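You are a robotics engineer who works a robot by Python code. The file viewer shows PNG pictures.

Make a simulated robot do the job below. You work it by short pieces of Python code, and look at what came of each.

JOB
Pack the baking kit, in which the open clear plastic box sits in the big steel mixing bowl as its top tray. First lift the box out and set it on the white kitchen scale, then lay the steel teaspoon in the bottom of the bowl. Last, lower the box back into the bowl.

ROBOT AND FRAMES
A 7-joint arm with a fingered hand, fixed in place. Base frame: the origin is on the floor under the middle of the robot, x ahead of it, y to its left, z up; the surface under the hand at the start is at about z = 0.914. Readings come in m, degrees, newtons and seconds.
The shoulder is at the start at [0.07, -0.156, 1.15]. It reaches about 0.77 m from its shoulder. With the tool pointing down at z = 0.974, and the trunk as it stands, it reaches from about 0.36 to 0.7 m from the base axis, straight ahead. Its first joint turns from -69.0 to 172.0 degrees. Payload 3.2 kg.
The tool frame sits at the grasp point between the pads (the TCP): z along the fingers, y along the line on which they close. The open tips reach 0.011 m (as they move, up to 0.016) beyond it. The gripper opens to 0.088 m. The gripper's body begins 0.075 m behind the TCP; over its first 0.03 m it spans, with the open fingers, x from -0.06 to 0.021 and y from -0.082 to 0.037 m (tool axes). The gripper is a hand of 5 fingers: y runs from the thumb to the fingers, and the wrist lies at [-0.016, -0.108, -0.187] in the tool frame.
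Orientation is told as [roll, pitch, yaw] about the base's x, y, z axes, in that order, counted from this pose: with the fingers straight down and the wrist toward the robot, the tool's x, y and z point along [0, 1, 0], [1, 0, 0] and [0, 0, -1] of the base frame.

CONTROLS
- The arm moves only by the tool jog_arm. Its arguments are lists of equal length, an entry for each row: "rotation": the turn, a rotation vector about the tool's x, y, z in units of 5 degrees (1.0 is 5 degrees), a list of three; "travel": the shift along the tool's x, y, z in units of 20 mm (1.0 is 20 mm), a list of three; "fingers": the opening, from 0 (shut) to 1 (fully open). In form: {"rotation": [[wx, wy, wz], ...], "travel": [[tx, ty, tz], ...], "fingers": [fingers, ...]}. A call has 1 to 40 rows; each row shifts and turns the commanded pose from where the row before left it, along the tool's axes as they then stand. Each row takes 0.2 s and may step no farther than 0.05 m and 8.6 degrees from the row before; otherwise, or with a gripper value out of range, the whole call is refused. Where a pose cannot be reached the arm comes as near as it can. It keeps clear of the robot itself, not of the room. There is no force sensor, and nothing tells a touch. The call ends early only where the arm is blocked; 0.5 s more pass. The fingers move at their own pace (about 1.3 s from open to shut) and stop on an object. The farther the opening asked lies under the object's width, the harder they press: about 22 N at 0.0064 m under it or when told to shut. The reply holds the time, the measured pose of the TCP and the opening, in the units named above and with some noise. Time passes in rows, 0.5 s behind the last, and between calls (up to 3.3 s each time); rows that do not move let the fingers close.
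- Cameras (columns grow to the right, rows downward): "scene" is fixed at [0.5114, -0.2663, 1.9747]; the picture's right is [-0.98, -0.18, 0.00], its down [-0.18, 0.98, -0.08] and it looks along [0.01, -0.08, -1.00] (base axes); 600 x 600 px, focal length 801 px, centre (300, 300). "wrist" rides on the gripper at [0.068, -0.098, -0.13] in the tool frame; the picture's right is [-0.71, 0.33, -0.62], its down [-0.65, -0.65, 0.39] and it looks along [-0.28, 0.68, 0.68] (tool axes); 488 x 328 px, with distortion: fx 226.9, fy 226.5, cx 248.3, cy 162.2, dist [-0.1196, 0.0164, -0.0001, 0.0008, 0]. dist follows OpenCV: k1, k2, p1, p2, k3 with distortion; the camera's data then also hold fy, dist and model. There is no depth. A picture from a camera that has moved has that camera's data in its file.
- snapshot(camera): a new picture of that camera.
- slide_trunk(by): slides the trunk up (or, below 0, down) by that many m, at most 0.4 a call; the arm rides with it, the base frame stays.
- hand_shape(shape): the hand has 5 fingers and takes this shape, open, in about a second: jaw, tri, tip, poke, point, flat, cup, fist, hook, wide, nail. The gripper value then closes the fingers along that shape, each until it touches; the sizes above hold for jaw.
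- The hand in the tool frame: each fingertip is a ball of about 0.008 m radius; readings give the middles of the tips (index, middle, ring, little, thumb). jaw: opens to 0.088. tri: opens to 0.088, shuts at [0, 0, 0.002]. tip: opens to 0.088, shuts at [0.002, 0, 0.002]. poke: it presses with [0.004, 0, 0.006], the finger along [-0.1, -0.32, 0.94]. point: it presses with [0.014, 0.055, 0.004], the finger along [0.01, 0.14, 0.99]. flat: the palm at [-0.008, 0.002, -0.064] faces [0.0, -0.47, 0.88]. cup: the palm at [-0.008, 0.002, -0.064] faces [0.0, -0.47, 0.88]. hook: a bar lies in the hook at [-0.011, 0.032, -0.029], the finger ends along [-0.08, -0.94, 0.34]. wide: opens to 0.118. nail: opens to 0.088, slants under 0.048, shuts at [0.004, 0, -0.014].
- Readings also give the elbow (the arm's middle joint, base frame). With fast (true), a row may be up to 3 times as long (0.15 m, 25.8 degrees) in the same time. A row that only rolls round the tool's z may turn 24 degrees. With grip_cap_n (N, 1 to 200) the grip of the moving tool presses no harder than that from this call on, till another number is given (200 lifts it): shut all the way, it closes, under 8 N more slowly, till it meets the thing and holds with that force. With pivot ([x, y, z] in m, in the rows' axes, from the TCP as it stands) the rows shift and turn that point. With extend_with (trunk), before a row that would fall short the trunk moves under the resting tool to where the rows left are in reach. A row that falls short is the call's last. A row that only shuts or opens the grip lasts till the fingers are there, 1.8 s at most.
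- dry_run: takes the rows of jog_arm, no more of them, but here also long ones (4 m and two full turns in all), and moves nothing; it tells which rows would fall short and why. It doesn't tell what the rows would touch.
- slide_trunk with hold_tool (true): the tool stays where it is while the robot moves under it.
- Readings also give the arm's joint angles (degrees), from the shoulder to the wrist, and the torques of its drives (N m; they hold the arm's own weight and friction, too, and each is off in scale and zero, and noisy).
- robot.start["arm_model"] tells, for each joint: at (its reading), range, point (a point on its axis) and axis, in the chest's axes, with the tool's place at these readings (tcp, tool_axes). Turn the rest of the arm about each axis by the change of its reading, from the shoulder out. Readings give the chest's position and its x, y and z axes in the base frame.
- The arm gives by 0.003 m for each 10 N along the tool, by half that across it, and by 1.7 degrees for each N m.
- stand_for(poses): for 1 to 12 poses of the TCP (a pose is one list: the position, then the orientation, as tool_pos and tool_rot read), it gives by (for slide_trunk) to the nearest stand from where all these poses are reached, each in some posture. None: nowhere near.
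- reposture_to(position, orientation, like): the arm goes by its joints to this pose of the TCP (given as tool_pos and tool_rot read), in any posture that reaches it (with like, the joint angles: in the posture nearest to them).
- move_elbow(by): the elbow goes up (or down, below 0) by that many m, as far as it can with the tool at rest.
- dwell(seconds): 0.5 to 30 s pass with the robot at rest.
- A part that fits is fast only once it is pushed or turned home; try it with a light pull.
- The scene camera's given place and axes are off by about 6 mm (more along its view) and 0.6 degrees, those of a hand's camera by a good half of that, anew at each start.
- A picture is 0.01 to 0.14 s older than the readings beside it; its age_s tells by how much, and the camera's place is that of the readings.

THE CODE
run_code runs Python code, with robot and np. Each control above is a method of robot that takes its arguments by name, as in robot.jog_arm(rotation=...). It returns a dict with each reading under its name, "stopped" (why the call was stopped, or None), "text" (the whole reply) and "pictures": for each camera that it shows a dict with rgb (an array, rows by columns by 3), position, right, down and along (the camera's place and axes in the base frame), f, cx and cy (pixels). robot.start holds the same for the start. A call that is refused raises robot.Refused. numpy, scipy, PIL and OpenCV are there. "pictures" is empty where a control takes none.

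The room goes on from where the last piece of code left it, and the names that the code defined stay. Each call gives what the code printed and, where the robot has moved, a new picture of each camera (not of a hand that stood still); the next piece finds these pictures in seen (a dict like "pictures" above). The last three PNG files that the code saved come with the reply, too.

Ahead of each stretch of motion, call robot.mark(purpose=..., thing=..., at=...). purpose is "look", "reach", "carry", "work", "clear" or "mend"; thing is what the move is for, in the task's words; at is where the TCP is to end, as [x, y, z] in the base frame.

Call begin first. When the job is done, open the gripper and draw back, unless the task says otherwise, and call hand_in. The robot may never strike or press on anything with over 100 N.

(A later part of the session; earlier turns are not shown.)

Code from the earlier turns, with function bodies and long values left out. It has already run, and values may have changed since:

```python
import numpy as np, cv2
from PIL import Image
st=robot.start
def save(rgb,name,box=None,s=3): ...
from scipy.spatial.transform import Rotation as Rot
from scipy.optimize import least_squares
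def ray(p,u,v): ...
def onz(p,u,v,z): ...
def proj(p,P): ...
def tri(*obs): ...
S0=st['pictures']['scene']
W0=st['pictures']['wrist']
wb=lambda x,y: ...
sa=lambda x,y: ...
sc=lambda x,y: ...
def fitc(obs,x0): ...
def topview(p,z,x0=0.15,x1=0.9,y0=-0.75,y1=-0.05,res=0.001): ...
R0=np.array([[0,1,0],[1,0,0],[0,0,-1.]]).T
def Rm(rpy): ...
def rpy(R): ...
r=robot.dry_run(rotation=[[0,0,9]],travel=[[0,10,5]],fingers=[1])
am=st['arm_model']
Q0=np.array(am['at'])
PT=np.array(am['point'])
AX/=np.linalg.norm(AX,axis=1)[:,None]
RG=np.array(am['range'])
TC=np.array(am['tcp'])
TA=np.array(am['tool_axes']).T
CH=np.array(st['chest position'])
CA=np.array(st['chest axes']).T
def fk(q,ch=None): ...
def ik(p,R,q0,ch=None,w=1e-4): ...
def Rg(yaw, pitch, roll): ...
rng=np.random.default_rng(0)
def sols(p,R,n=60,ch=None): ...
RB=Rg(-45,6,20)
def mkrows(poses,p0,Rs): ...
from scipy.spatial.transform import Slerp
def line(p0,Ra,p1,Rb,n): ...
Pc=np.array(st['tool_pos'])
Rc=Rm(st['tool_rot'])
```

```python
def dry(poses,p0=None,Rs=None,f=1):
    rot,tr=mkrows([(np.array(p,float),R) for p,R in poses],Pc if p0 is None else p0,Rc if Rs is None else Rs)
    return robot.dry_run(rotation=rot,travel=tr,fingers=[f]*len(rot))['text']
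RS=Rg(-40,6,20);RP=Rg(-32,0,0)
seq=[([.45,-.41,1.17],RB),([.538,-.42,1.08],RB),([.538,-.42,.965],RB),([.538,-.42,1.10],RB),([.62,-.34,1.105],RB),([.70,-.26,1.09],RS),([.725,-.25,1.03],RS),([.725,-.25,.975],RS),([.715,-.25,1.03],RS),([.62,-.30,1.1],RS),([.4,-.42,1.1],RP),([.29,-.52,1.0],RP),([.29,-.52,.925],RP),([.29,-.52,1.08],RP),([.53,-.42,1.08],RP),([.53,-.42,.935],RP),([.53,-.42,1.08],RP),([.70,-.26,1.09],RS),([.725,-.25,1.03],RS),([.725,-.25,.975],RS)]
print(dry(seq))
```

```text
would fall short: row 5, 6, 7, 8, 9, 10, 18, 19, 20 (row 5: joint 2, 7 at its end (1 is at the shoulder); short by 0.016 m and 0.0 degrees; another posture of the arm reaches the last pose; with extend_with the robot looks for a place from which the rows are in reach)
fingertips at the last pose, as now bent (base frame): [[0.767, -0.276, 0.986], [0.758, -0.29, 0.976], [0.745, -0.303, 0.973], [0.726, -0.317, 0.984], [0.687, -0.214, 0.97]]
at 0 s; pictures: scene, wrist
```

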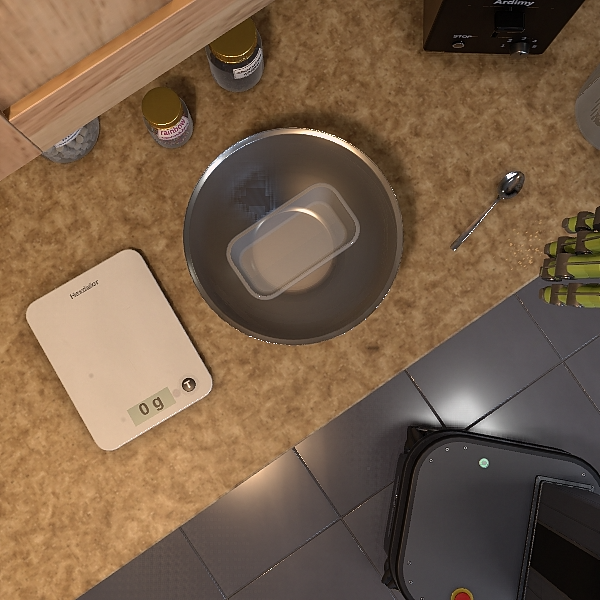

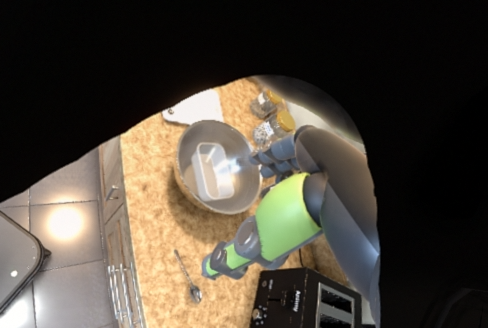

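```python
def jac(q):
    p,R,_=fk(q);J=np.zeros((6,7))
    for i in range(7):
        d=q.copy();d[i]+=.1;p2,R2,_=fk(d)
        J[:,i]=np.r_[(p2-p)*5,Rot.from_matrix(R2@R.T).as_rotvec()]/np.radians(.1)
    return p,R,J
def track(q,seq,verbose=True):
    q=np.array(q,float);p,R,_=fk(q);worst=999
    for pn,Rn in seq:
        n=int(max(np.linalg.norm(np.array(pn)-p)/.02,np.degrees(Rot.from_matrix(Rn@R.T).magnitude())/4))+1
        for pi,Ri in line(p,R,pn,Rn,n):
            for k in range(3):
                a,b,J=jac(q);e=np.r_[(pi-a)*5,Rot.from_matrix(Ri@b.T).as_rotvec()]
                q=np.clip(q+np.degrees(J.T@np.linalg.solve(J@J.T+1e-3*np.eye(6),e)),RG[:,0],RG[:,1])
            worst=min(worst,np.minimum(q-RG[:,0],RG[:,1]-q).min())
        p,R=np.array(pn,float),Rn
        if verbose: print('   ',pn,q.round(),fk(q)[2][3].round(2),round(np.linalg.norm(fk(q)[0]-p),4))
    return worst
PA=np.array([.50,-.41,1.13])
for like in ([125,88,72,100,-112,-65,62],[150,5,-45,100,60,-25,-30]):
    q,e,er,pts=ik(PA,RB,np.array(like,float));print('q',q.round(),e,er)
    for t in np.linspace(0,1,7):
        a,b,pts=fk(Q0+(q-Q0)*t);print('  path',a.round(2),'z',b[:,2].round(2),'wrist',pts[5].round(2),'elbow',pts[3].round(2))
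    print(track(q,[seq[i] for i in (2,3,5,7,9,11,12,13,14,15,16,17,19)]))
```

```text
q [ 129.   92.   77.  104. -112.  -77.   62.] 4.018837746631384e-09 2.571407104975559e-06
  path [ 0.26 -0.37  1.33] z [-0. -0. -1.] wrist [ 0.16 -0.38  1.52] elbow [ 0.17 -0.12  1.37]
  path [ 0.38 -0.45  1.15] z [-0.04  0.06 -1.  ] wrist [ 0.28 -0.49  1.34] elbow [ 0.2  -0.2   1.36]
  path [ 0.46 -0.42  0.97] z [ 0.01  0.14 -0.99] wrist [ 0.36 -0.47  1.15] elbow [ 0.21 -0.26  1.32]
  path [ 0.54 -0.33  0.89] z [ 0.11  0.2  -0.97] wrist [ 0.41 -0.38  1.06] elbow [ 0.21 -0.32  1.28]
  path [ 0.59 -0.27  0.93] z [ 0.22  0.23 -0.95] wrist [ 0.44 -0.3   1.08] elbow [ 0.19 -0.36  1.24]
  path [ 0.59 -0.3   1.03] z [ 0.3   0.2  -0.93] wrist [ 0.44 -0.3   1.18] elbow [ 0.14 -0.39  1.19]
  path [ 0.5  -0.41  1.13] z [ 0.31  0.17 -0.93] wrist [ 0.36 -0.37  1.29] elbow [ 0.09 -0.4   1.15]
    [0.538, -0.42, 0.965] [ 115.   91.   61.  100. -124.  -50.   75.] [ 0.09 -0.4   1.15] 0.0
    [0.538, -0.42, 1.1] [ 126.   87.   72.   96. -112.  -68.   63.] [ 0.11 -0.4   1.17] 0.0
    [0.7, -0.26, 1.09] [ 112.   42.   71.   62. -105.  -59.   74.] [ 0.26 -0.3   1.22] 0.0
    [0.725, -0.25, 0.975] [  99.   36.   68.   55. -110.  -46.   81.] [ 0.28 -0.28  1.17] 0.0
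    [0.62, -0.3, 1.1] [ 121.   64.   69.   88. -110.  -64.   76.] [ 0.19 -0.37  1.21] 0.0
    [0.29, -0.52, 1.0] [ 125.  135.   83.  115. -112.  -80.   10.] [-0.06 -0.35  1.06] 0.0
    [0.29, -0.52, 0.925] [ 124.  140.   72.  115. -117.  -68.    9.] [-0.07 -0.33  1.04] 0.0
    [0.29, -0.52, 1.08] [ 126.  125.   95.  111. -107.  -92.   11.] [-0.03 -0.38  1.08] 0.0
    [0.53, -0.42, 1.08] [ 118.   79.   79.   87. -109.  -78.   40.] [ 0.14 -0.39  1.18] 0.0
    [0.53, -0.42, 0.935] [ 105.   82.   69.   92. -116.  -57.   51.] [ 0.13 -0.4   1.15] 0.0
    [0.53, -0.42, 1.08] [ 118.   79.   79.   87. -109.  -78.   40.] [ 0.14 -0.39  1.18] 0.0
    [0.7, -0.26, 1.09] [ 107.   43.   79.   62. -110.  -61.   72.] [ 0.26 -0.3   1.2 ] 0.0
    [0.725, -0.25, 0.975] [  95.   37.   76.   55. -115.  -49.   79.] [ 0.28 -0.28  1.16] 0.0
6.699569991958214
q [161.  -5. -47. 104.  59. -31. -27.] 4.457052423747639e-09 3.5132904114763992e-06
  path [ 0.26 -0.37  1.33] z [-0. -0. -1.] wrist [ 0.16 -0.38  1.52] elbow [ 0.17 -0.12  1.37]
  path [ 0.38 -0.43  1.38] z [ 0.53 -0.35 -0.77] wrist [ 0.19 -0.41  1.48] elbow [ 0.17 -0.13  1.37]
  path [ 0.43 -0.49  1.45] z [ 0.73 -0.59 -0.34] wrist [ 0.22 -0.42  1.44] elbow [ 0.17 -0.13  1.38]
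  path [ 0.42 -0.56  1.45] z [ 0.57 -0.8  -0.2 ] wrist [ 0.26 -0.43  1.4 ] elbow [ 0.17 -0.14  1.38]
  path [ 0.41 -0.6   1.36] z [ 0.35 -0.8  -0.49] wrist [ 0.3  -0.42  1.36] elbow [ 0.17 -0.14  1.38]
  path [ 0.44 -0.55  1.22] z [ 0.29 -0.42 -0.86] wrist [ 0.33 -0.4   1.32] elbow [ 0.17 -0.15  1.38]
  path [ 0.5  -0.41  1.13] z [ 0.31  0.17 -0.93] wrist [ 0.36 -0.37  1.29] elbow [ 0.17 -0.15  1.38]
    [0.538, -0.42, 0.965] [157.  37. -21. 100.  62.   8. -57.] [ 0.17 -0.31  1.31] 0.0
    [0.538, -0.42, 1.1] [151.  -2. -45.  96.  65. -29. -28.] [ 0.21 -0.17  1.36] 0.0
    [0.7, -0.26, 1.09] [124. -17. -48.  62.  59. -37.  12.] [ 0.28 -0.1   1.27] 0.0
    [0.725, -0.25, 0.975] [109. -14. -45.  55.  61. -26.  13.] [ 0.31 -0.11  1.21] 0.0
    [0.62, -0.3, 1.1] [142. -16. -39.  88.  64. -30. -10.] [ 0.23 -0.1   1.33] 0.0
    [0.29, -0.52, 1.0] [170.  17. -69. 115.  59. -27. -86.] [ 0.12 -0.25  1.37] 0.008
    [0.29, -0.52, 0.925] [ 170.   31.  -67.  115.   77.  -18. -112.] [ 0.12 -0.3   1.35] 0.0163
    [0.29, -0.52, 1.08] [162.   4. -76. 110.  60. -46. -77.] [ 0.15 -0.2   1.38] 0.0
    [0.53, -0.42, 1.08] [136. -10. -57.  87.  64. -44. -37.] [ 0.25 -0.13  1.32] 0.0
    [0.53, -0.42, 0.935] [129.   0. -42.  92.  80. -23. -58.] [ 0.28 -0.17  1.29] 0.0
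    [0.53, -0.42, 1.08] [136. -10. -57.  87.  64. -44. -37.] [ 0.25 -0.14  1.32] 0.0
    [0.7, -0.26, 1.09] [120. -20. -56.  62.  68. -40.   9.] [ 0.29 -0.09  1.26] 0.0
    [0.725, -0.25, 0.975] [106. -17. -53.  55.  71. -29.  11.] [ 0.31 -0.11  1.2 ] 0.0
0.0
at 0 s; pictures: none, as the robot has not moved
```

```python
def pose_of(r): return np.array(r['tool_pos']),Rm(r['tool_rot'])
p_,R_=pose_of(st)
CAMP=R_.T@(W0['position']-p_);CAMR=R_.T@np.array([W0['right'],W0['down'],W0['along']]).T
print(CAMP,CAMR)
def wcam(p,R):
    d={k:W0[k] for k in('f','fy','cx','cy','dist')};M=R@CAMR
    d.update(position=np.array(p)+R@CAMP,right=M[:,0],down=M[:,1],along=M[:,2]);return d
def rrect(c,ang,L,W,r,z,n=8):
    pts=[]
    for k,(sx,sy) in enumerate([(1,1),(-1,1),(-1,-1),(1,-1)]):
        for a in np.linspace(k*90,k*90+90,n): pts.append([sx*(L/2-r)+r*np.cos(np.radians(a)),sy*(W/2-r)+r*np.sin(np.radians(a))])
    pts=np.array(pts);a=np.radians(ang);pts=pts@np.array([[np.cos(a),np.sin(a)],[-np.sin(a),np.cos(a)]])+np.array(c)[:2]
    return np.c_[pts,np.full(len(pts),z)]
def circ(c,r,z,n=48):
    a=np.linspace(0,2*np.pi,n);return np.c_[c[0]+r*np.cos(a),c[1]+r*np.sin(a),np.full(n,z)]
def overlay(rgb,cam,curves,s=2,box=None):
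    im=np.asarray(rgb).astype(np.uint8);x0=y0=0
    if box: x0,y0=box[:2];im=im[box[1]:box[3],box[0]:box[2]]
    im=cv2.resize(im,None,fx=s,fy=s,interpolation=cv2.INTER_CUBIC)
    for C,col in curves:
        uv=(proj(cam,C)-[x0,y0]+.5)*s-.5
        if len(uv)==1: cv2.circle(im,tuple(int(round(v)) for v in uv[0]),4,col,1)
        else: cv2.polylines(im,[np.round(uv*16).astype(np.int32)],True,col,1,cv2.LINE_AA,4)
    return im
ims=[]
for P in ([.50,-.41,1.15],[.46,-.41,1.15],[.44,-.40,1.17],[.47,-.44,1.14]):
    ims.append(overlay(W0['rgb'],wcam(P,RB),[(rrect([.54,-.42],45,.159,.086,.015,.99),(255,0,0)),(circ([.54,-.42],.13,1.03),(0,255,255))],1))
Image.fromarray(np.vstack([np.hstack(ims[:2]),np.hstack(ims[2:])])).save('a.png')
for P in ([.46,-.41,1.15],[.47,-.43,1.15]):
    print(ik(np.array(P),RB,np.array([125,88,72,100,-112,-65,62.]))[:3])
```

```text
[ 0.0671 -0.0984 -0.1315] [[-0.7084 -0.6479 -0.2802]
 [ 0.3309 -0.6553  0.679 ]
 [-0.6235  0.3883  0.6785]]
(array([ 131.6248,   98.2221,   81.8344,  109.4253, -110.6811,  -84.104 ,
         59.6258]), np.float64(7.463465476840223e-09), np.float64(2.3696411776434383e-06))
(array([ 131.4918,   96.6075,   80.9261,  104.0493, -110.3396,  -81.7756,
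         56.4347]), np.float64(5.923423468125898e-09), np.float64(2.5104918298248896e-06))
at 0 s; pictures: a.png
```

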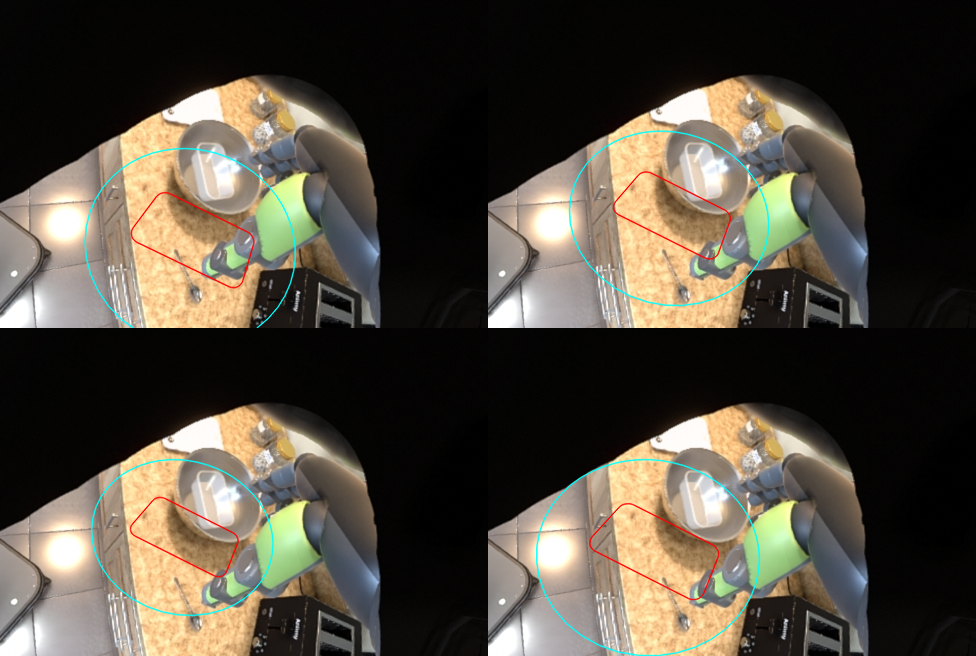

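```python
PA=np.array([.455,-.41,1.15])
qa=ik(PA,RB,np.array([120,92,85,105,-111,-80,60.]))[0]
robot.mark(purpose='reach',thing='clear plastic box',at=[.538,-.42,.97])
r=robot.hand_shape(shape='wide');print(r['text'])
try:
    r=robot.reposture_to(position=PA.tolist(),orientation=rpy(RB).tolist(),like=qa.tolist());print(r['text'])
except robot.Refused as e: print('refused',e)
```

```text
t: 0.9
tool_pos: [0.2634, -0.3703, 1.3326]
tool_rot: [0.0, 0.0, 0.1]
gripper_width: 0.116
shape: wide
fingertips: [[0.0085, 0.0637, -0.01], [-0.0097, 0.0647, -0.0051], [-0.0276, 0.0658, -0.0104], [-0.0494, 0.0585, -0.0279], [0.0, -0.0684, -0.0039]]
joint angles: [153.5, -14.6, -105.8, 85.3, -115.8, 112.8, 100.4]
joint torques: [4.91, -3.43, -2.77, -3.93, 0.77, -0.14, 0.0]
elbow: [0.1745, -0.1164, 1.3733]
trunk travel left (down, up): [-0.775, 0.065]
chest position: [-0.0008, -0.001, 1.1489]
chest axes: [[1.0, 0.0, 0.0], [0.0, 1.0, 0.0013], [0.0, -0.0013, 1.0]]
t: 7.8
tool_pos: [0.4561, -0.4109, 1.1496]
tool_rot: [20.4, -5.6, -47.0]
gripper_width: 0.1179
shape: wide
fingertips: [[0.0088, 0.0642, -0.0107], [-0.0097, 0.0672, -0.0064], [-0.0279, 0.0662, -0.0111], [-0.0491, 0.0593, -0.0315], [0.0, -0.0684, -0.0039]]
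joint angles: [118.5, 99.2, 94.6, 110.8, -109.0, -83.2, 60.3]
joint torques: [3.56, -5.01, 7.86, 0.42, -0.5, 0.76, -0.06]
elbow: [0.0587, -0.4065, 1.1455]
trunk travel left (down, up): [-0.775, 0.065]
chest position: [0.0002, -0.0022, 1.1484]
chest axes: [[1.0, 0.0, 0.0], [0.0, 1.0, 0.002], [0.0, -0.002, 1.0]]
at 8 s; pictures: scene, wrist
```

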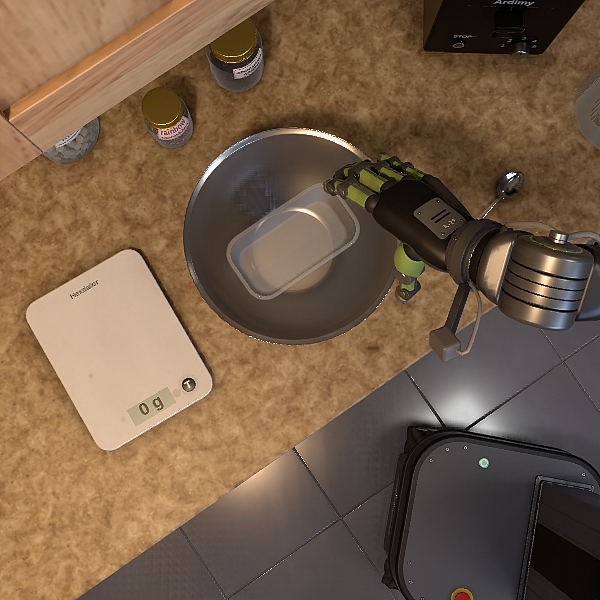

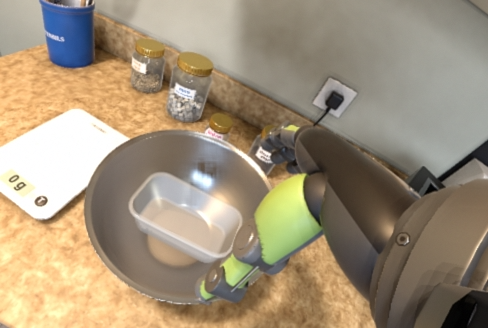

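```python
S1=seen['scene'];W1=seen['wrist'];r1=r
print({k:v for k,v in W1.items() if k!='rgb'})
save(W1['rgb'],'a.png',(70,115,290,315),5)
save(W1['rgb'],'b.png',(0,95,150,235),7)
save(S1['rgb'],'c.png',(300,130,520,380),4)
```

```text
{'position': array([ 0.3909, -0.3159,  1.2848]), 'right': array([-0.4426, -0.8169,  0.3697]), 'down': array([-0.7504,  0.1117, -0.6516]), 'along': array([ 0.491 , -0.5658, -0.6625]), 'f': 226.9, 'cx': 248.3, 'cy': 162.2, 'fy': 226.5, 'dist': array([-0.1196,  0.0164, -0.0001,  0.0008,  0.    ]), 'model': 'radial', 'age_s': 0.031}
at 8 s; pictures: a.png, b.png, c.png
```

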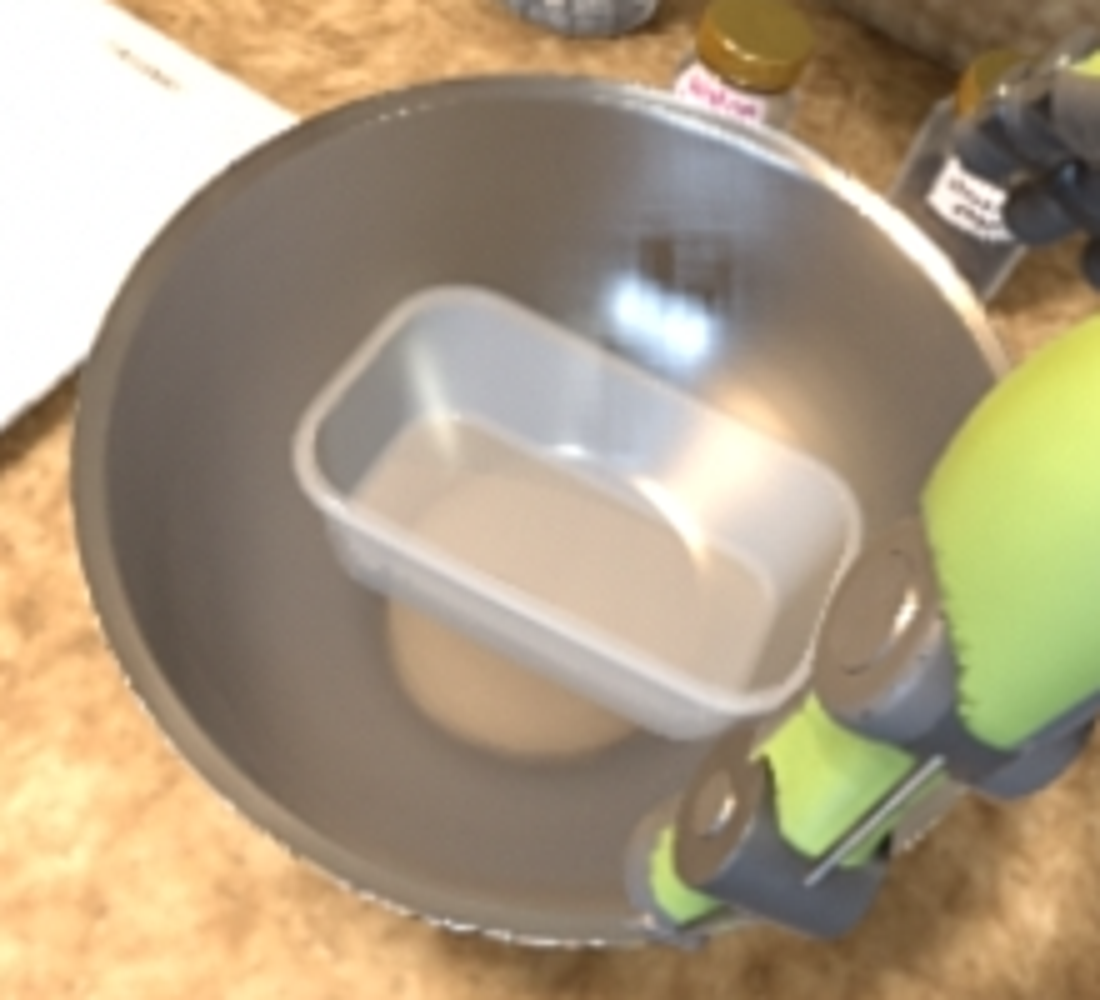

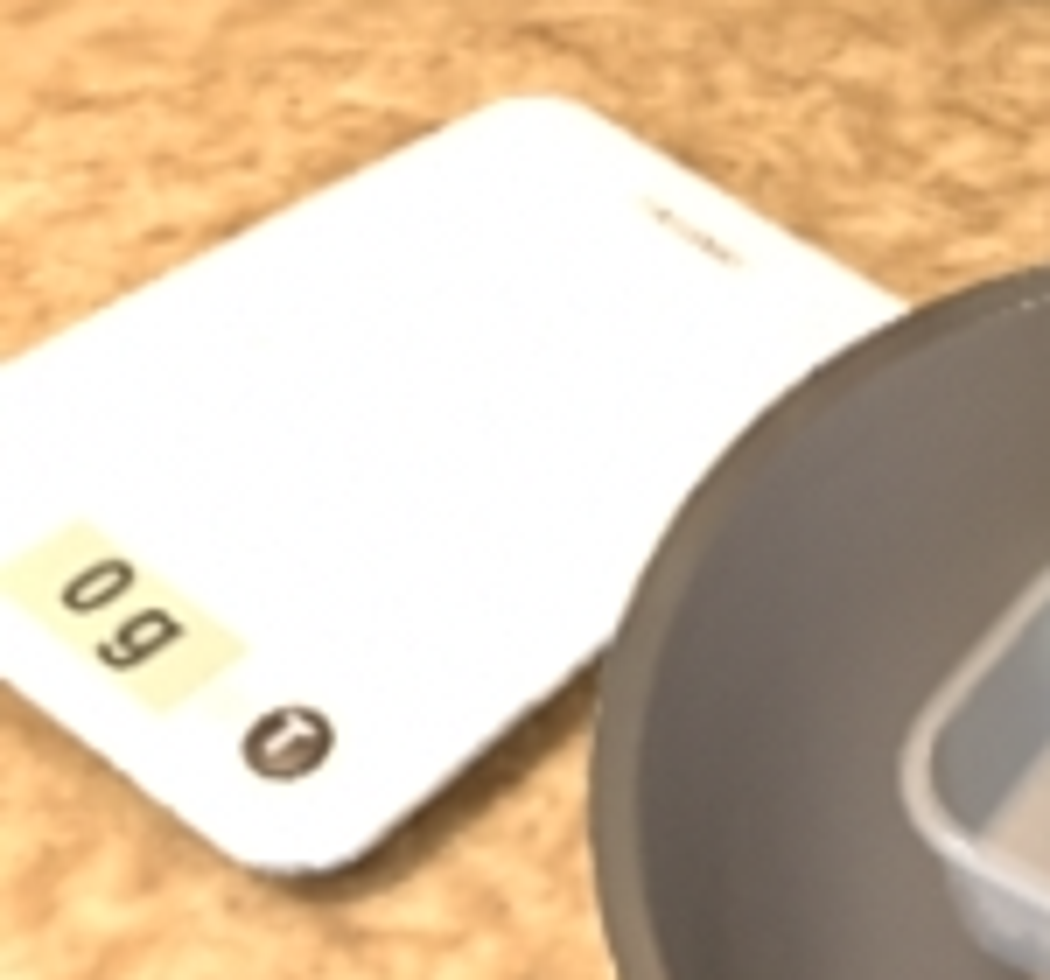

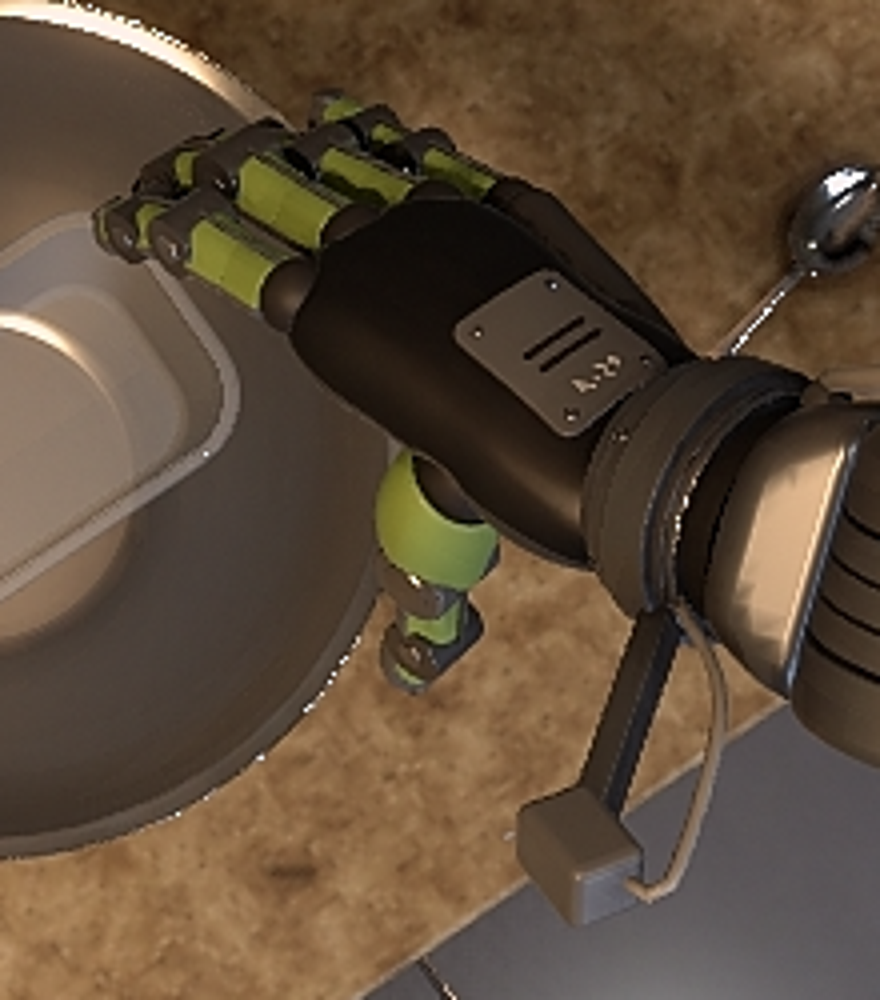

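```python
ZC=.914
def hp(im,s1=1.5,s2=10):
    g=np.log(cv2.cvtColor(im,cv2.COLOR_RGB2GRAY).astype(np.float32)+10);return cv2.GaussianBlur(g,(0,0),s1)-cv2.GaussianBlur(g,(0,0),s2)
def counter_mask(im):
    h=cv2.cvtColor(cv2.GaussianBlur(im,(0,0),1.5),cv2.COLOR_RGB2HSV);return ((h[...,0]>9)&(h[...,0]<26)&(h[...,1]>75)&(h[...,2]>50)).astype(np.float32)
def matches(Sraw,Wraw,Sc=None,Wc=None,half=24,srch=28,thr=.6,x0=.15,y1=-.05):
    Sc=Sc or Sraw;Wc=Wc or Wraw
    A=topview(Sc,ZC,x1=1.0);B=topview(Wc,ZC,x1=1.0);a=hp(A);b=hp(B);ma=counter_mask(A);mb=counter_mask(B);out=[]
    m=half+srch
    for y in range(m,a.shape[0]-m,20):
        for x in range(m,a.shape[1]-m,20):
            if mb[y-half-6:y+half+6,x-half-6:x+half+6].mean()<.97 or ma[y-half:y+half,x-half:x+half].mean()<.9: continue
            c=cv2.matchTemplate(a[y-m:y+m+1,x-m:x+m+1],b[y-half:y+half+1,x-half:x+half+1],cv2.TM_CCOEFF_NORMED)
            _,mx,_,(i,j)=cv2.minMaxLoc(c)
            if mx<thr or not(0<i<2*srch and 0<j<2*srch): continue
            di=.5*(c[j,i-1]-c[j,i+1])/(c[j,i-1]-2*mx+c[j,i+1]);dj=.5*(c[j-1,i]-c[j+1,i])/(c[j-1,i]-2*mx+c[j+1,i])
            PB=np.array([x0+x*.001,y1-y*.001,ZC]);PAa=PB+np.array([(i+di-srch)*.001,-(j+dj-srch)*.001,0])
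            out.append((proj(Sc,PAa)[0],proj(Wc,PB)[0],PB,PAa-PB,mx))
    return out
M0=matches(S0,W0);M1=matches(S0,W1)
for M in (M0,M1):
    print(len(M))
    for m in M[::max(1,len(M)//12)]: print(m[2][:2],m[3][:2],round(m[4],2))
def tips(r):
    p,R=pose_of(r);return p+np.array(r['fingertips'])@R.T
Image.fromarray(overlay(S1['rgb'],S1,[(t[None],(255,0,0)) for t in tips(r1)]+[(W1['position'][None],(0,255,255))],4,(300,130,520,380))).save('a.png')
Image.fromarray(overlay(W1['rgb'],W1,[(t[None],(255,0,0)) for t in tips(r1)],4,(170,100,350,320))).save('b.png')
```

```text
86
[ 0.502 -0.222] [0.0153 0.0081] 0.61
[ 0.582 -0.242] [0.0147 0.006 ] 0.79
[ 0.562 -0.262] [0.0159 0.0067] 0.93
[ 0.402 -0.322] [0.0136 0.0061] 0.93
[ 0.382 -0.362] [0.0128 0.0053] 0.93
[ 0.882 -0.382] [0.0177 0.0029] 0.72
[ 0.842 -0.402] [0.0197 0.0036] 0.88
[ 0.842 -0.422] [0.0195 0.0028] 0.89
[ 0.862 -0.442] [0.0198 0.0024] 0.85
[ 0.302 -0.482] [0.0118 0.0044] 0.84
[ 0.342 -0.502] [0.0134 0.003 ] 0.94
[ 0.302 -0.622] [0.0134 0.001 ] 0.84
[ 0.302 -0.682] [0.0134 0.    ] 0.96
56
[ 0.542 -0.222] [0.0147 0.0076] 0.96
[ 0.542 -0.242] [0.0146 0.007 ] 0.97
[ 0.522 -0.262] [0.014  0.0061] 0.91
[ 0.842 -0.382] [0.0191 0.0036] 0.96
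[ 0.842 -0.402] [0.0192 0.0032] 0.97
[ 0.842 -0.422] [0.0192 0.0028] 0.97
[ 0.842 -0.442] [0.0193 0.0026] 0.94
[ 0.922 -0.462] [0.0151 0.0032] 0.62
[ 0.362 -0.562] [ 0.0106 -0.0004] 0.87
[ 0.342 -0.602] [ 0.0102 -0.0016] 0.84
[ 0.362 -0.622] [ 0.0107 -0.002 ] 0.92
[ 0.362 -0.642] [ 0.0107 -0.0023] 0.95
[ 0.342 -0.662] [ 0.0105 -0.0028] 0.96
[ 0.302 -0.682] [ 0.0094 -0.0027] 0.82
at 8 s; pictures: a.png, b.png
```

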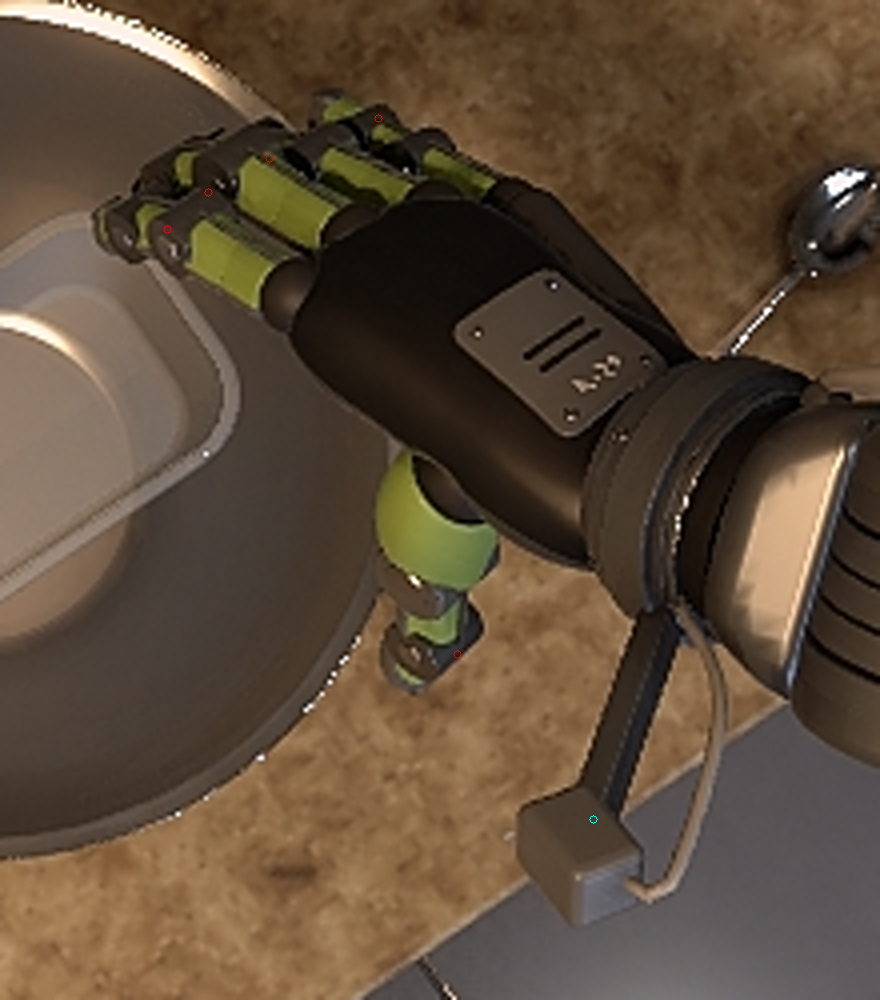

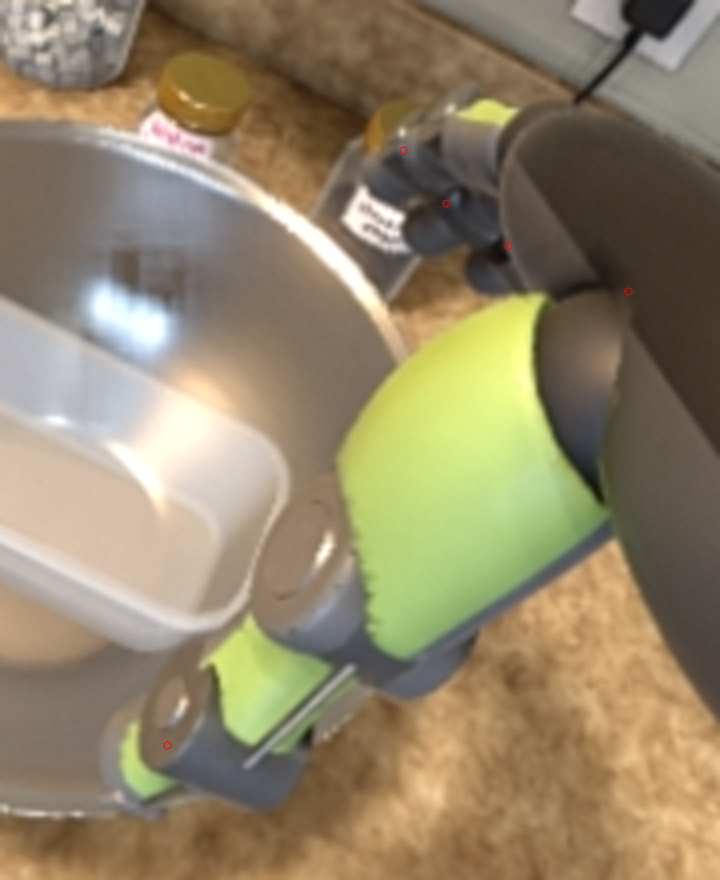

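```python
def corr(p,x):  # x: shift (3) and turn (3), both in the camera's own axes
    M=np.array([p['right'],p['down'],p['along']]).T;U,_,Vt=np.linalg.svd(M);M=U@Vt
    d=dict(p);d['position']=np.array(p['position'])+M@x[:3];M2=M@Rot.from_rotvec(x[3:6]).as_matrix()
    d['right'],d['down'],d['along']=M2.T;return d
def cr(x0,y0,s): return lambda x,y:np.array([x0+(x+.5)/s-.5,y0+(y+.5)/s-.5])
c1=cr(300,130,4);c2=cr(170,100,4)
T1=tips(r1)
tipS=[(T1[0],c1(120,228)),(T1[4],c1(410,660)),(T1[3],c1(335,115))]
tipW=[(W1,T1[0],c2(390,173)),(W1,T1[1],c2(430,228)),(W1,T1[2],c2(492,270)),(W1,T1[4],c2(140,765))]
WL=[(W0,[m for m in M0 if m[4]>.8]),(W1,[m for m in M1 if m[4]>.8])]
def onz_many(p,uv,z): return np.array([onz(p,u,v,z) for u,v in uv])
def ba(WL,tipS,tipW,sw=4.):
    def res(x):
        S=corr(S0,x[:6]);zc=x[12];r=[x[:3]/[.006,.006,.009],x[3:6]/np.radians(.6),x[6:9]/.0035,x[9:12]/np.radians(.35),[(zc-ZC)/.002]]
        for k,(W,M) in enumerate(WL):
            e=x[13+6*k:19+6*k];r+=[e[:3]/.0006,e[3:]/np.radians(.1)]
            Wc=corr(corr(W,x[6:12]),e);P=onz_many(S,[m[0] for m in M],zc)
            r.append(((proj(Wc,P)-np.array([m[1] for m in M]))/.5).ravel())
        for P,uv in tipS: r.append((proj(S,P)[0]-uv)/2.5)
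        for W,P,uv in tipW: r.append((proj(corr(W,x[6:12]),P)[0]-uv)/sw)
        return np.concatenate(r)
    x0=np.zeros(13+6*len(WL));x0[12]=ZC
    s=least_squares(res,x0,loss='soft_l1',x_scale=.005);C=np.linalg.inv(s.jac.T@s.jac)
    print('scene',s.x[:3],np.degrees(s.x[3:6]),'wrist',s.x[6:9],np.degrees(s.x[9:12]),'zc',s.x[12]);print('sd',np.sqrt(np.diag(C))[:13]);print('rms',np.sqrt(np.mean(s.fun**2)),s.fun[-2*(len(tipS)+len(tipW)):].round(1))
    return s.x
X=ba(WL,tipS,tipW)
SC=corr(S0,X[:6]);W0c=corr(corr(W0,X[6:12]),X[13:19]);W1c=corr(corr(W1,X[6:12]),X[19:25])
a1=cr(70,115,5);b1=cr(0,95,7);a0=cr(170,110,4);s2=cr(0,0,2);w0=cr(165,110,9);w5=cr(130,60,5)
print('T',tri((SC,*s2(377,769)),(W1c,*b1(288,742)),(W0c,*w5(204,257))))
print('0',tri((SC,*s2(288,818)),(W1c,*b1(97,586))))
print('logo',tri((SC,*s2(169,579)),(W1c,*b1(692,233))))
print('disp',tri((SC,*s2(335,774)),(W1c,*b1(248,648))),tri((SC,*s2(254,821)),(W1c,*b1(80,518))))
bs=[a0(*q) for q in [(52,510),(490,68),(934,520),(500,940),(185,195),(790,180),(826,790),(200,828)]]
bw1=[a1(*q) for q in [(72,480),(120,670),(290,850),(530,944),(520,73),(290,124),(150,245),(850,178),(970,295),(690,95)]]
print('bowl rim',fitc([(SC,bs),(W1c,bw1)],[.53,-.42,1.02,.13]))
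fs=[a0(*q) for q in [(330,560),(655,560),(500,398),(500,727),(600,430),(600,690)]]
fw=[a1(*q) for q in [(387,630),(430,715),(540,757),(620,740),(520,475),(690,530),(430,515)]]
print('bowl floor',fitc([(SC,fs),(W1c,fw)],[.53,-.42,.92,.05]))
```

```text
scene [0.0022 0.0033 0.0089] [ 0.3456  0.6699 -0.1705] wrist [ 0.0026 -0.0054 -0.0033] [-0.3043 -0.0018 -0.3303] zc 0.91429142503518
sd [0.0038 0.0045 0.0043 0.0049 0.0043 0.0048 0.0013 0.0016 0.0023 0.003
 0.003  0.004  0.0017]
rms 0.30579483460449003 [ 0.4  0.4  0.5  0.2  0.2  0.5  0.1 -0.2  0.2 -0.4  0.2 -0.3  0.7 -0.3]
T (array([ 0.6343, -0.2248,  0.934 ]), [0.0, 0.0007, 0.0006])
0 (array([ 0.6845, -0.1842,  0.9321]), [0.0002, 0.0002])
logo (array([ 0.7894, -0.3205,  0.9338]), [0.0, 0.0])
disp (array([ 0.66  , -0.2168,  0.9345]), [0.0, 0.0]) (array([ 0.7056, -0.1785,  0.9317]), [0.0003, 0.0003])
bowl rim (array([ 0.5344, -0.4218,  1.0383,  0.1288]), array([ 0.0002,  0.0003,  0.0002,  0.    , -0.0005,  0.0007, -0.    ,
       -0.0002, -0.0008, -0.0001, -0.0002,  0.0009,  0.0004,  0.0008,
       -0.001 , -0.0011, -0.0018,  0.002 ]))
bowl floor (array([ 0.5337, -0.4233,  0.9131,  0.0545]), array([ 0.0004, -0.0016, -0.0002,  0.0014,  0.0012,  0.0011,  0.0013,
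        0.0011, -0.0014, -0.0023, -0.0035,  0.0032, -0.0007]))
at 8 s; pictures: none, as the robot has not moved
```

```python
def sd_rr(xy,L,W,r):
    q=np.abs(xy)-[L/2-r,W/2-r];return np.linalg.norm(np.maximum(q,0),axis=-1)+np.minimum(q.max(-1),0)-r
def box_R(x): return Rot.from_euler('xyz',[x[4],x[5],x[3]],degrees=True).as_matrix()
def fitbox(obs,x0,fix=None,tilt_sd=3):
    def res(x):
        R=box_R(x);out=[]
        for p,pts in obs:
            for u,v in pts:
                o,d=ray(p,u,v);o=R.T@(o-x[:3]);d=R.T@d;P=o-d*o[2]/d[2];out.append(sd_rr(P[:2],*x[6:9])/.0007)
        out+=[x[4]/tilt_sd,x[5]/tilt_sd]
        if fix is not None: out+=list((x[6:9]-fix)/.0002)
        return out
    s=least_squares(res,x0,x_scale=[.01,.01,.01,5,5,5,.01,.01,.01]);return s.x,np.array(s.fun).round(1)
def boxcurve(x,dz=0,dims=None):
    L,W,r=x[6:9] if dims is None else dims;return (rrect([0,0],0,L,W,r,dz))@box_R(x).T+x[:3]
rs=[a0(*q) for q in [(226,575),(240,530),(300,487),(450,385),(570,303),(612,292),(655,310),(700,370),(750,440),(761,480),(745,525),(650,595),(520,683),(420,750),(380,760),(335,738),(285,675),(238,610)]]
rw=[a1(*q) for q in [(293,455),(305,418),(355,360),(415,300),(460,285),(510,302),(600,350),(720,412),(830,475),(861,520),(310,495),(400,552),(550,636),(690,708),(745,716),(790,697)]]
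BX,f=fitbox([(SC,rs),(W1c,rw)],[.535,-.422,.99,45,0,0,.159,.086,.018]);print(BX,f)
ls=[a0(*q) for q in [(276,600),(292,560),(400,483),(500,413),(565,372),(600,364),(635,382),(690,455),(707,495),(695,530),(310,665),(345,715),(385,728)]]
lw=[a1(*q) for q in [(365,475),(405,428),(450,412),(520,440),(620,490),(740,558),(778,605),(762,660),(345,570),(400,600),(520,668),(640,727),(690,738)]]
BB,f=fitbox([(SC,ls),(W1c,lw)],[.535,-.422,.93,45,0,0,.14,.07,.014]);print(BB,f)
cv=[(boxcurve(BX),(255,0,0)),(boxcurve(BB),(0,255,0)),(circ([.5344,-.4218],.1288,1.0383),(0,255,255))]
Image.fromarray(overlay(S0['rgb'],SC,cv,4,(170,110,420,360))).save('a.png')
Image.fromarray(overlay(W1['rgb'],W1c,cv,5,(70,115,290,315))).save('b.png')
Image.fromarray(overlay(W0['rgb'],W0c,cv,9,(165,110,275,225))).save('c.png')
```

```text
[ 0.5336 -0.4213  0.995  44.5341 -1.7111 -0.8229  0.1586  0.0883  0.0234] [ 1.4  0.3 -1.5 -0.6  0.3  1.   0.2 -0.1  0.7  0.4 -0.3  0.   0.2  0.2
  0.3 -1.8 -0.4  0.8  0.4  0.4 -0.  -1.2  1.  -0.2 -0.2  0.4 -1.1  1.
 -0.8 -0.5  1.2  1.6 -1.4 -1.7 -0.6 -0.3]
[ 0.5346 -0.4233  0.9364 45.2919 -3.1729 -2.5902  0.1428  0.0691  0.0219] [ 0.5 -0.3 -0.2  0.6 -0.3  0.5 -1.3 -0.9  0.4 -0.6 -1.2 -0.5 -2.4  1.4
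  0.2  0.  -0.6  1.  -1.6  2.   0.8  2.5 -0.8  1.2  0.5 -1.1 -1.1 -0.9]
at 8 s; pictures: a.png, b.png, c.png
```

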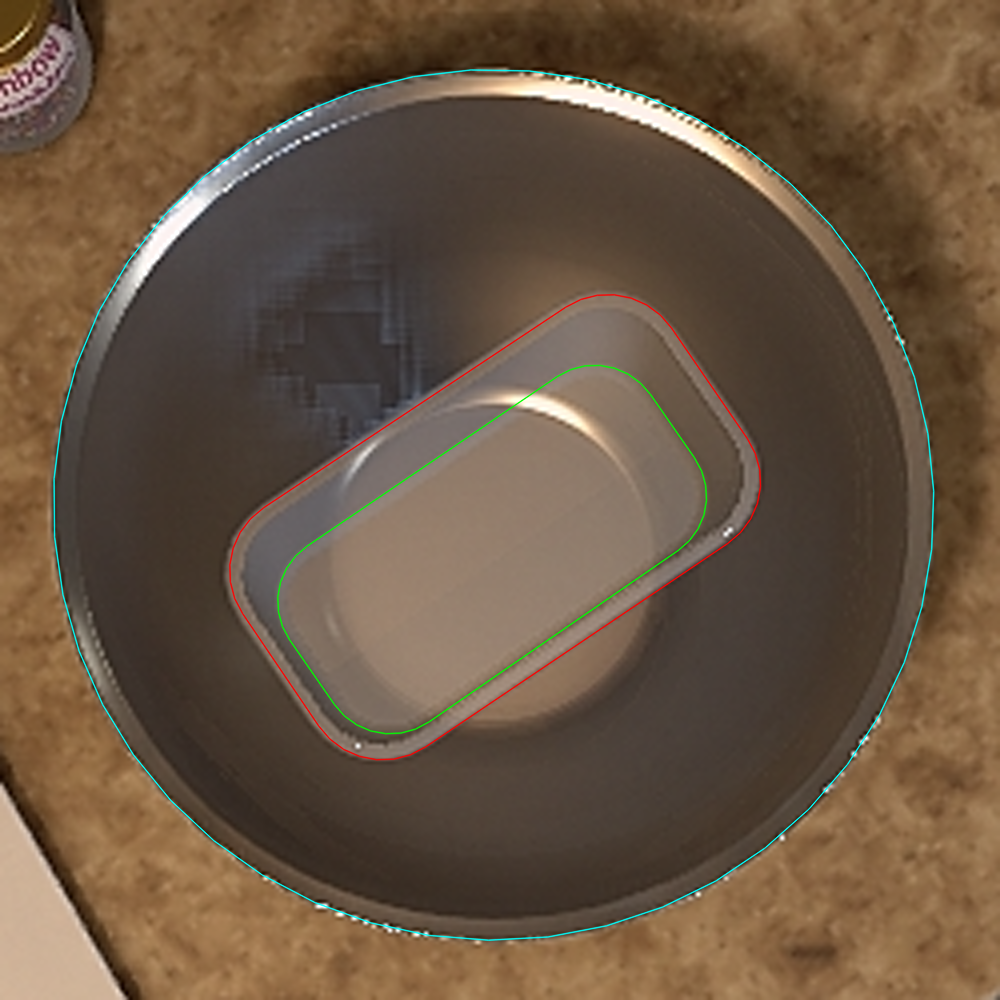

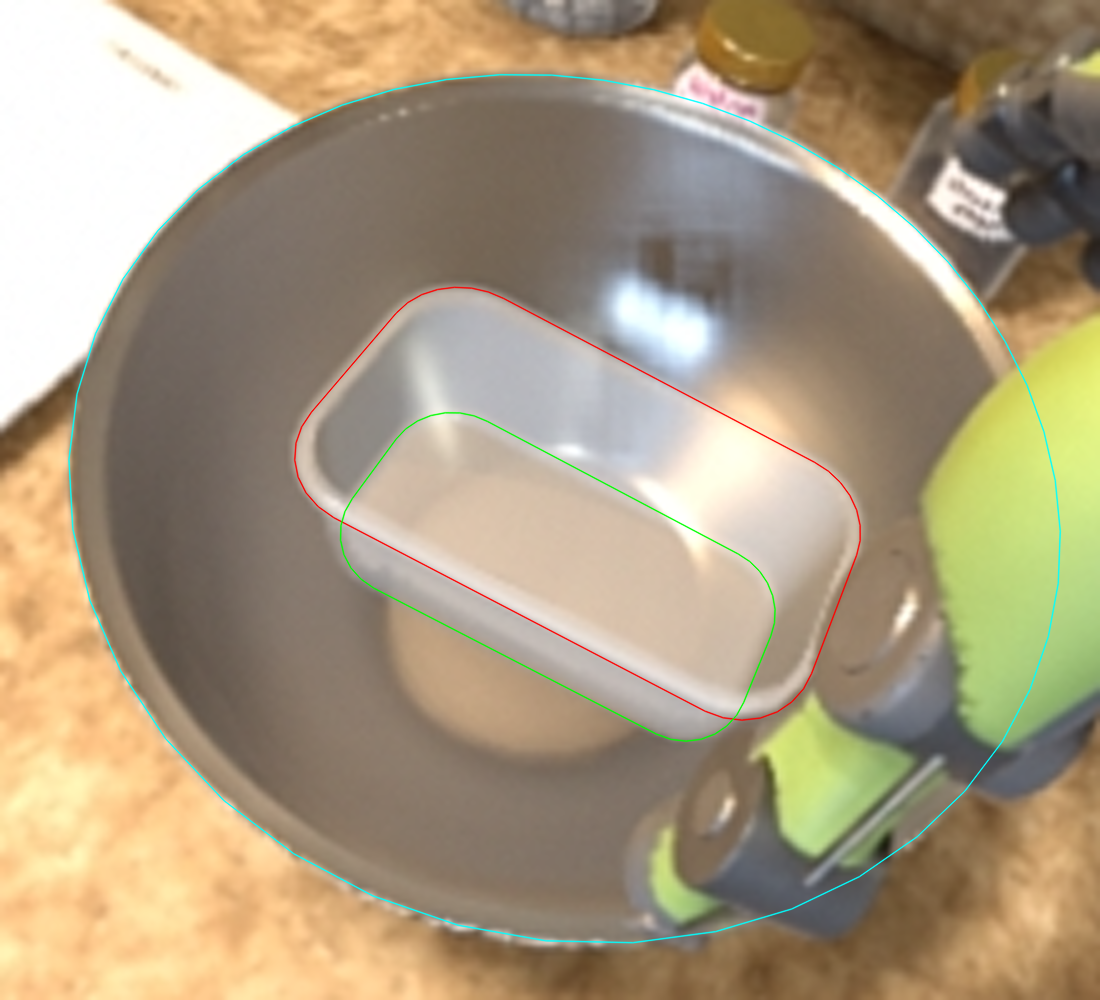

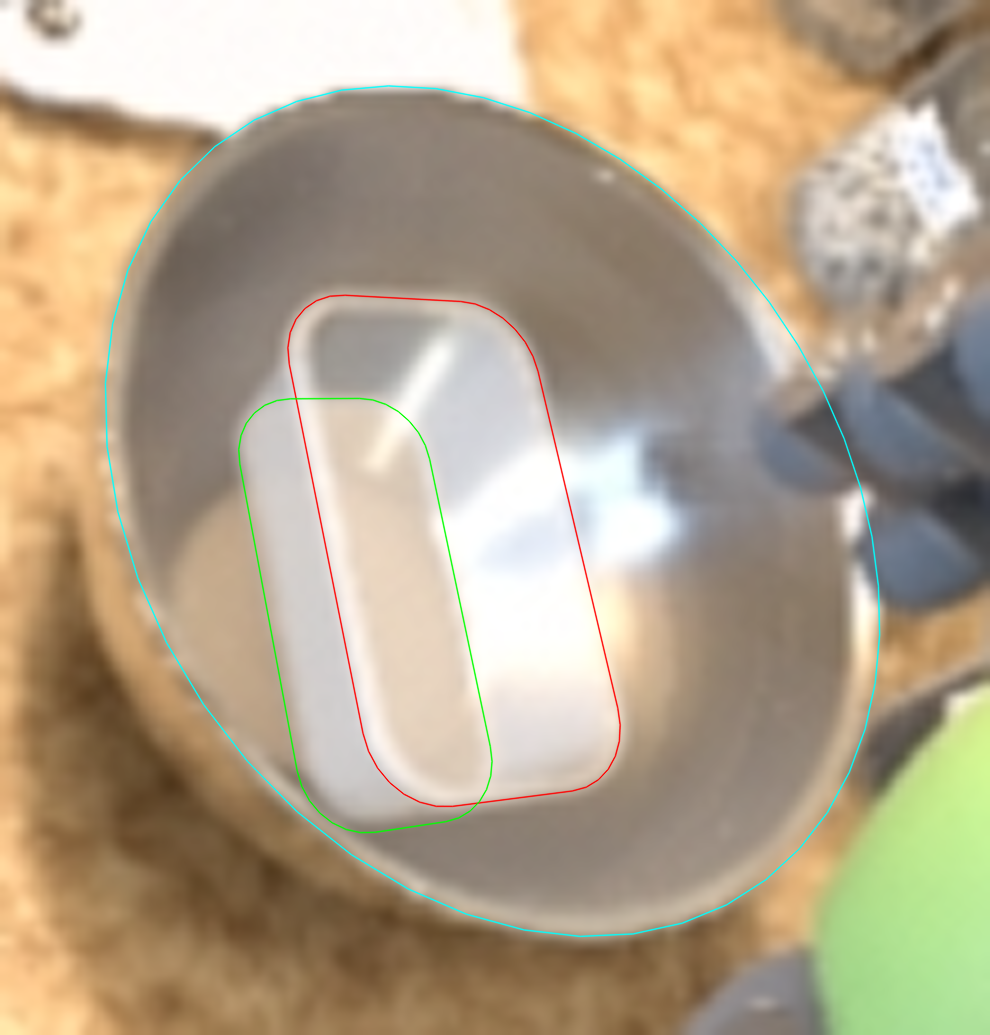

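```python
print(rpy(RB));Pc=PA.copy();Rc=RB.copy()
for n,q in dict(a=(265,495),b=(48,620),c=(210,905),d=(430,778),T=(377,769),disp=(304,812),mid=(238,700)).items():
    print(n,onz(SC,*s2(*q),0.933))
sp=cr(430,150,8)
for n,q in dict(end=(182,792),neck=(553,385),tip=(735,182),bowl=(650,280)).items(): print(n,onz(SC,*sp(*q),0.92))
print('spoon tri',tri((SC,*sp(182,792)),(W0c,*w5(228,950))),tri((SC,*sp(735,182)),(W0c,*w5(342,1215))))
BC=np.array([.534,-.422]);RS=Rg(-43,6,20)
seq=[([*BC,1.08],RB),([*BC,.972],RB),([*BC,1.10],RB),([.62,-.335,1.105],RB),([.70,-.265,1.08],RS),([.728,-.255,1.02],RS),([.728,-.255,.968],RS),([.72,-.255,1.03],RS),([.62,-.30,1.1],RS),([.4,-.42,1.1],RP),([.29,-.52,1.0],RP),([.29,-.52,.925],RP),([.29,-.52,1.08],RP),([.53,-.42,1.08],RP),([.53,-.42,.935],RP),([.53,-.42,1.08],RP),([.70,-.26,1.08],RS),([.728,-.255,1.02],RS),([.728,-.255,.968],RS)]
print(dry(seq))
```

```text
[ 20.1014  -5.6369 -47.0588]
a [ 0.7396 -0.3854  0.933 ]
b [ 0.8607 -0.2806  0.933 ]
c [ 0.7222 -0.1216  0.933 ]
d [ 0.6001 -0.2251  0.933 ]
T [ 0.6345 -0.2247  0.933 ]
disp [ 0.675  -0.1896  0.933 ]
mid [ 0.7305 -0.252   0.933 ]
end [ 0.3275 -0.4612  0.92  ]
neck [ 0.2777 -0.5398  0.92  ]
tip [ 0.2532 -0.5792  0.92  ]
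bowl [ 0.2646 -0.5602  0.92  ]
spoon tri (array([ 0.3272, -0.462 ,  0.9196]), [0.0007, 0.0007]) (array([ 0.2526, -0.5798,  0.9166]), [0.0005, 0.0005])
every row is in reach
fingertips at the last pose, as now bent (base frame): [[0.776, -0.296, 0.988], [0.767, -0.31, 0.977], [0.754, -0.323, 0.975], [0.729, -0.336, 0.986], [0.679, -0.208, 0.965]]
at 8 s; pictures: scene, wrist
```

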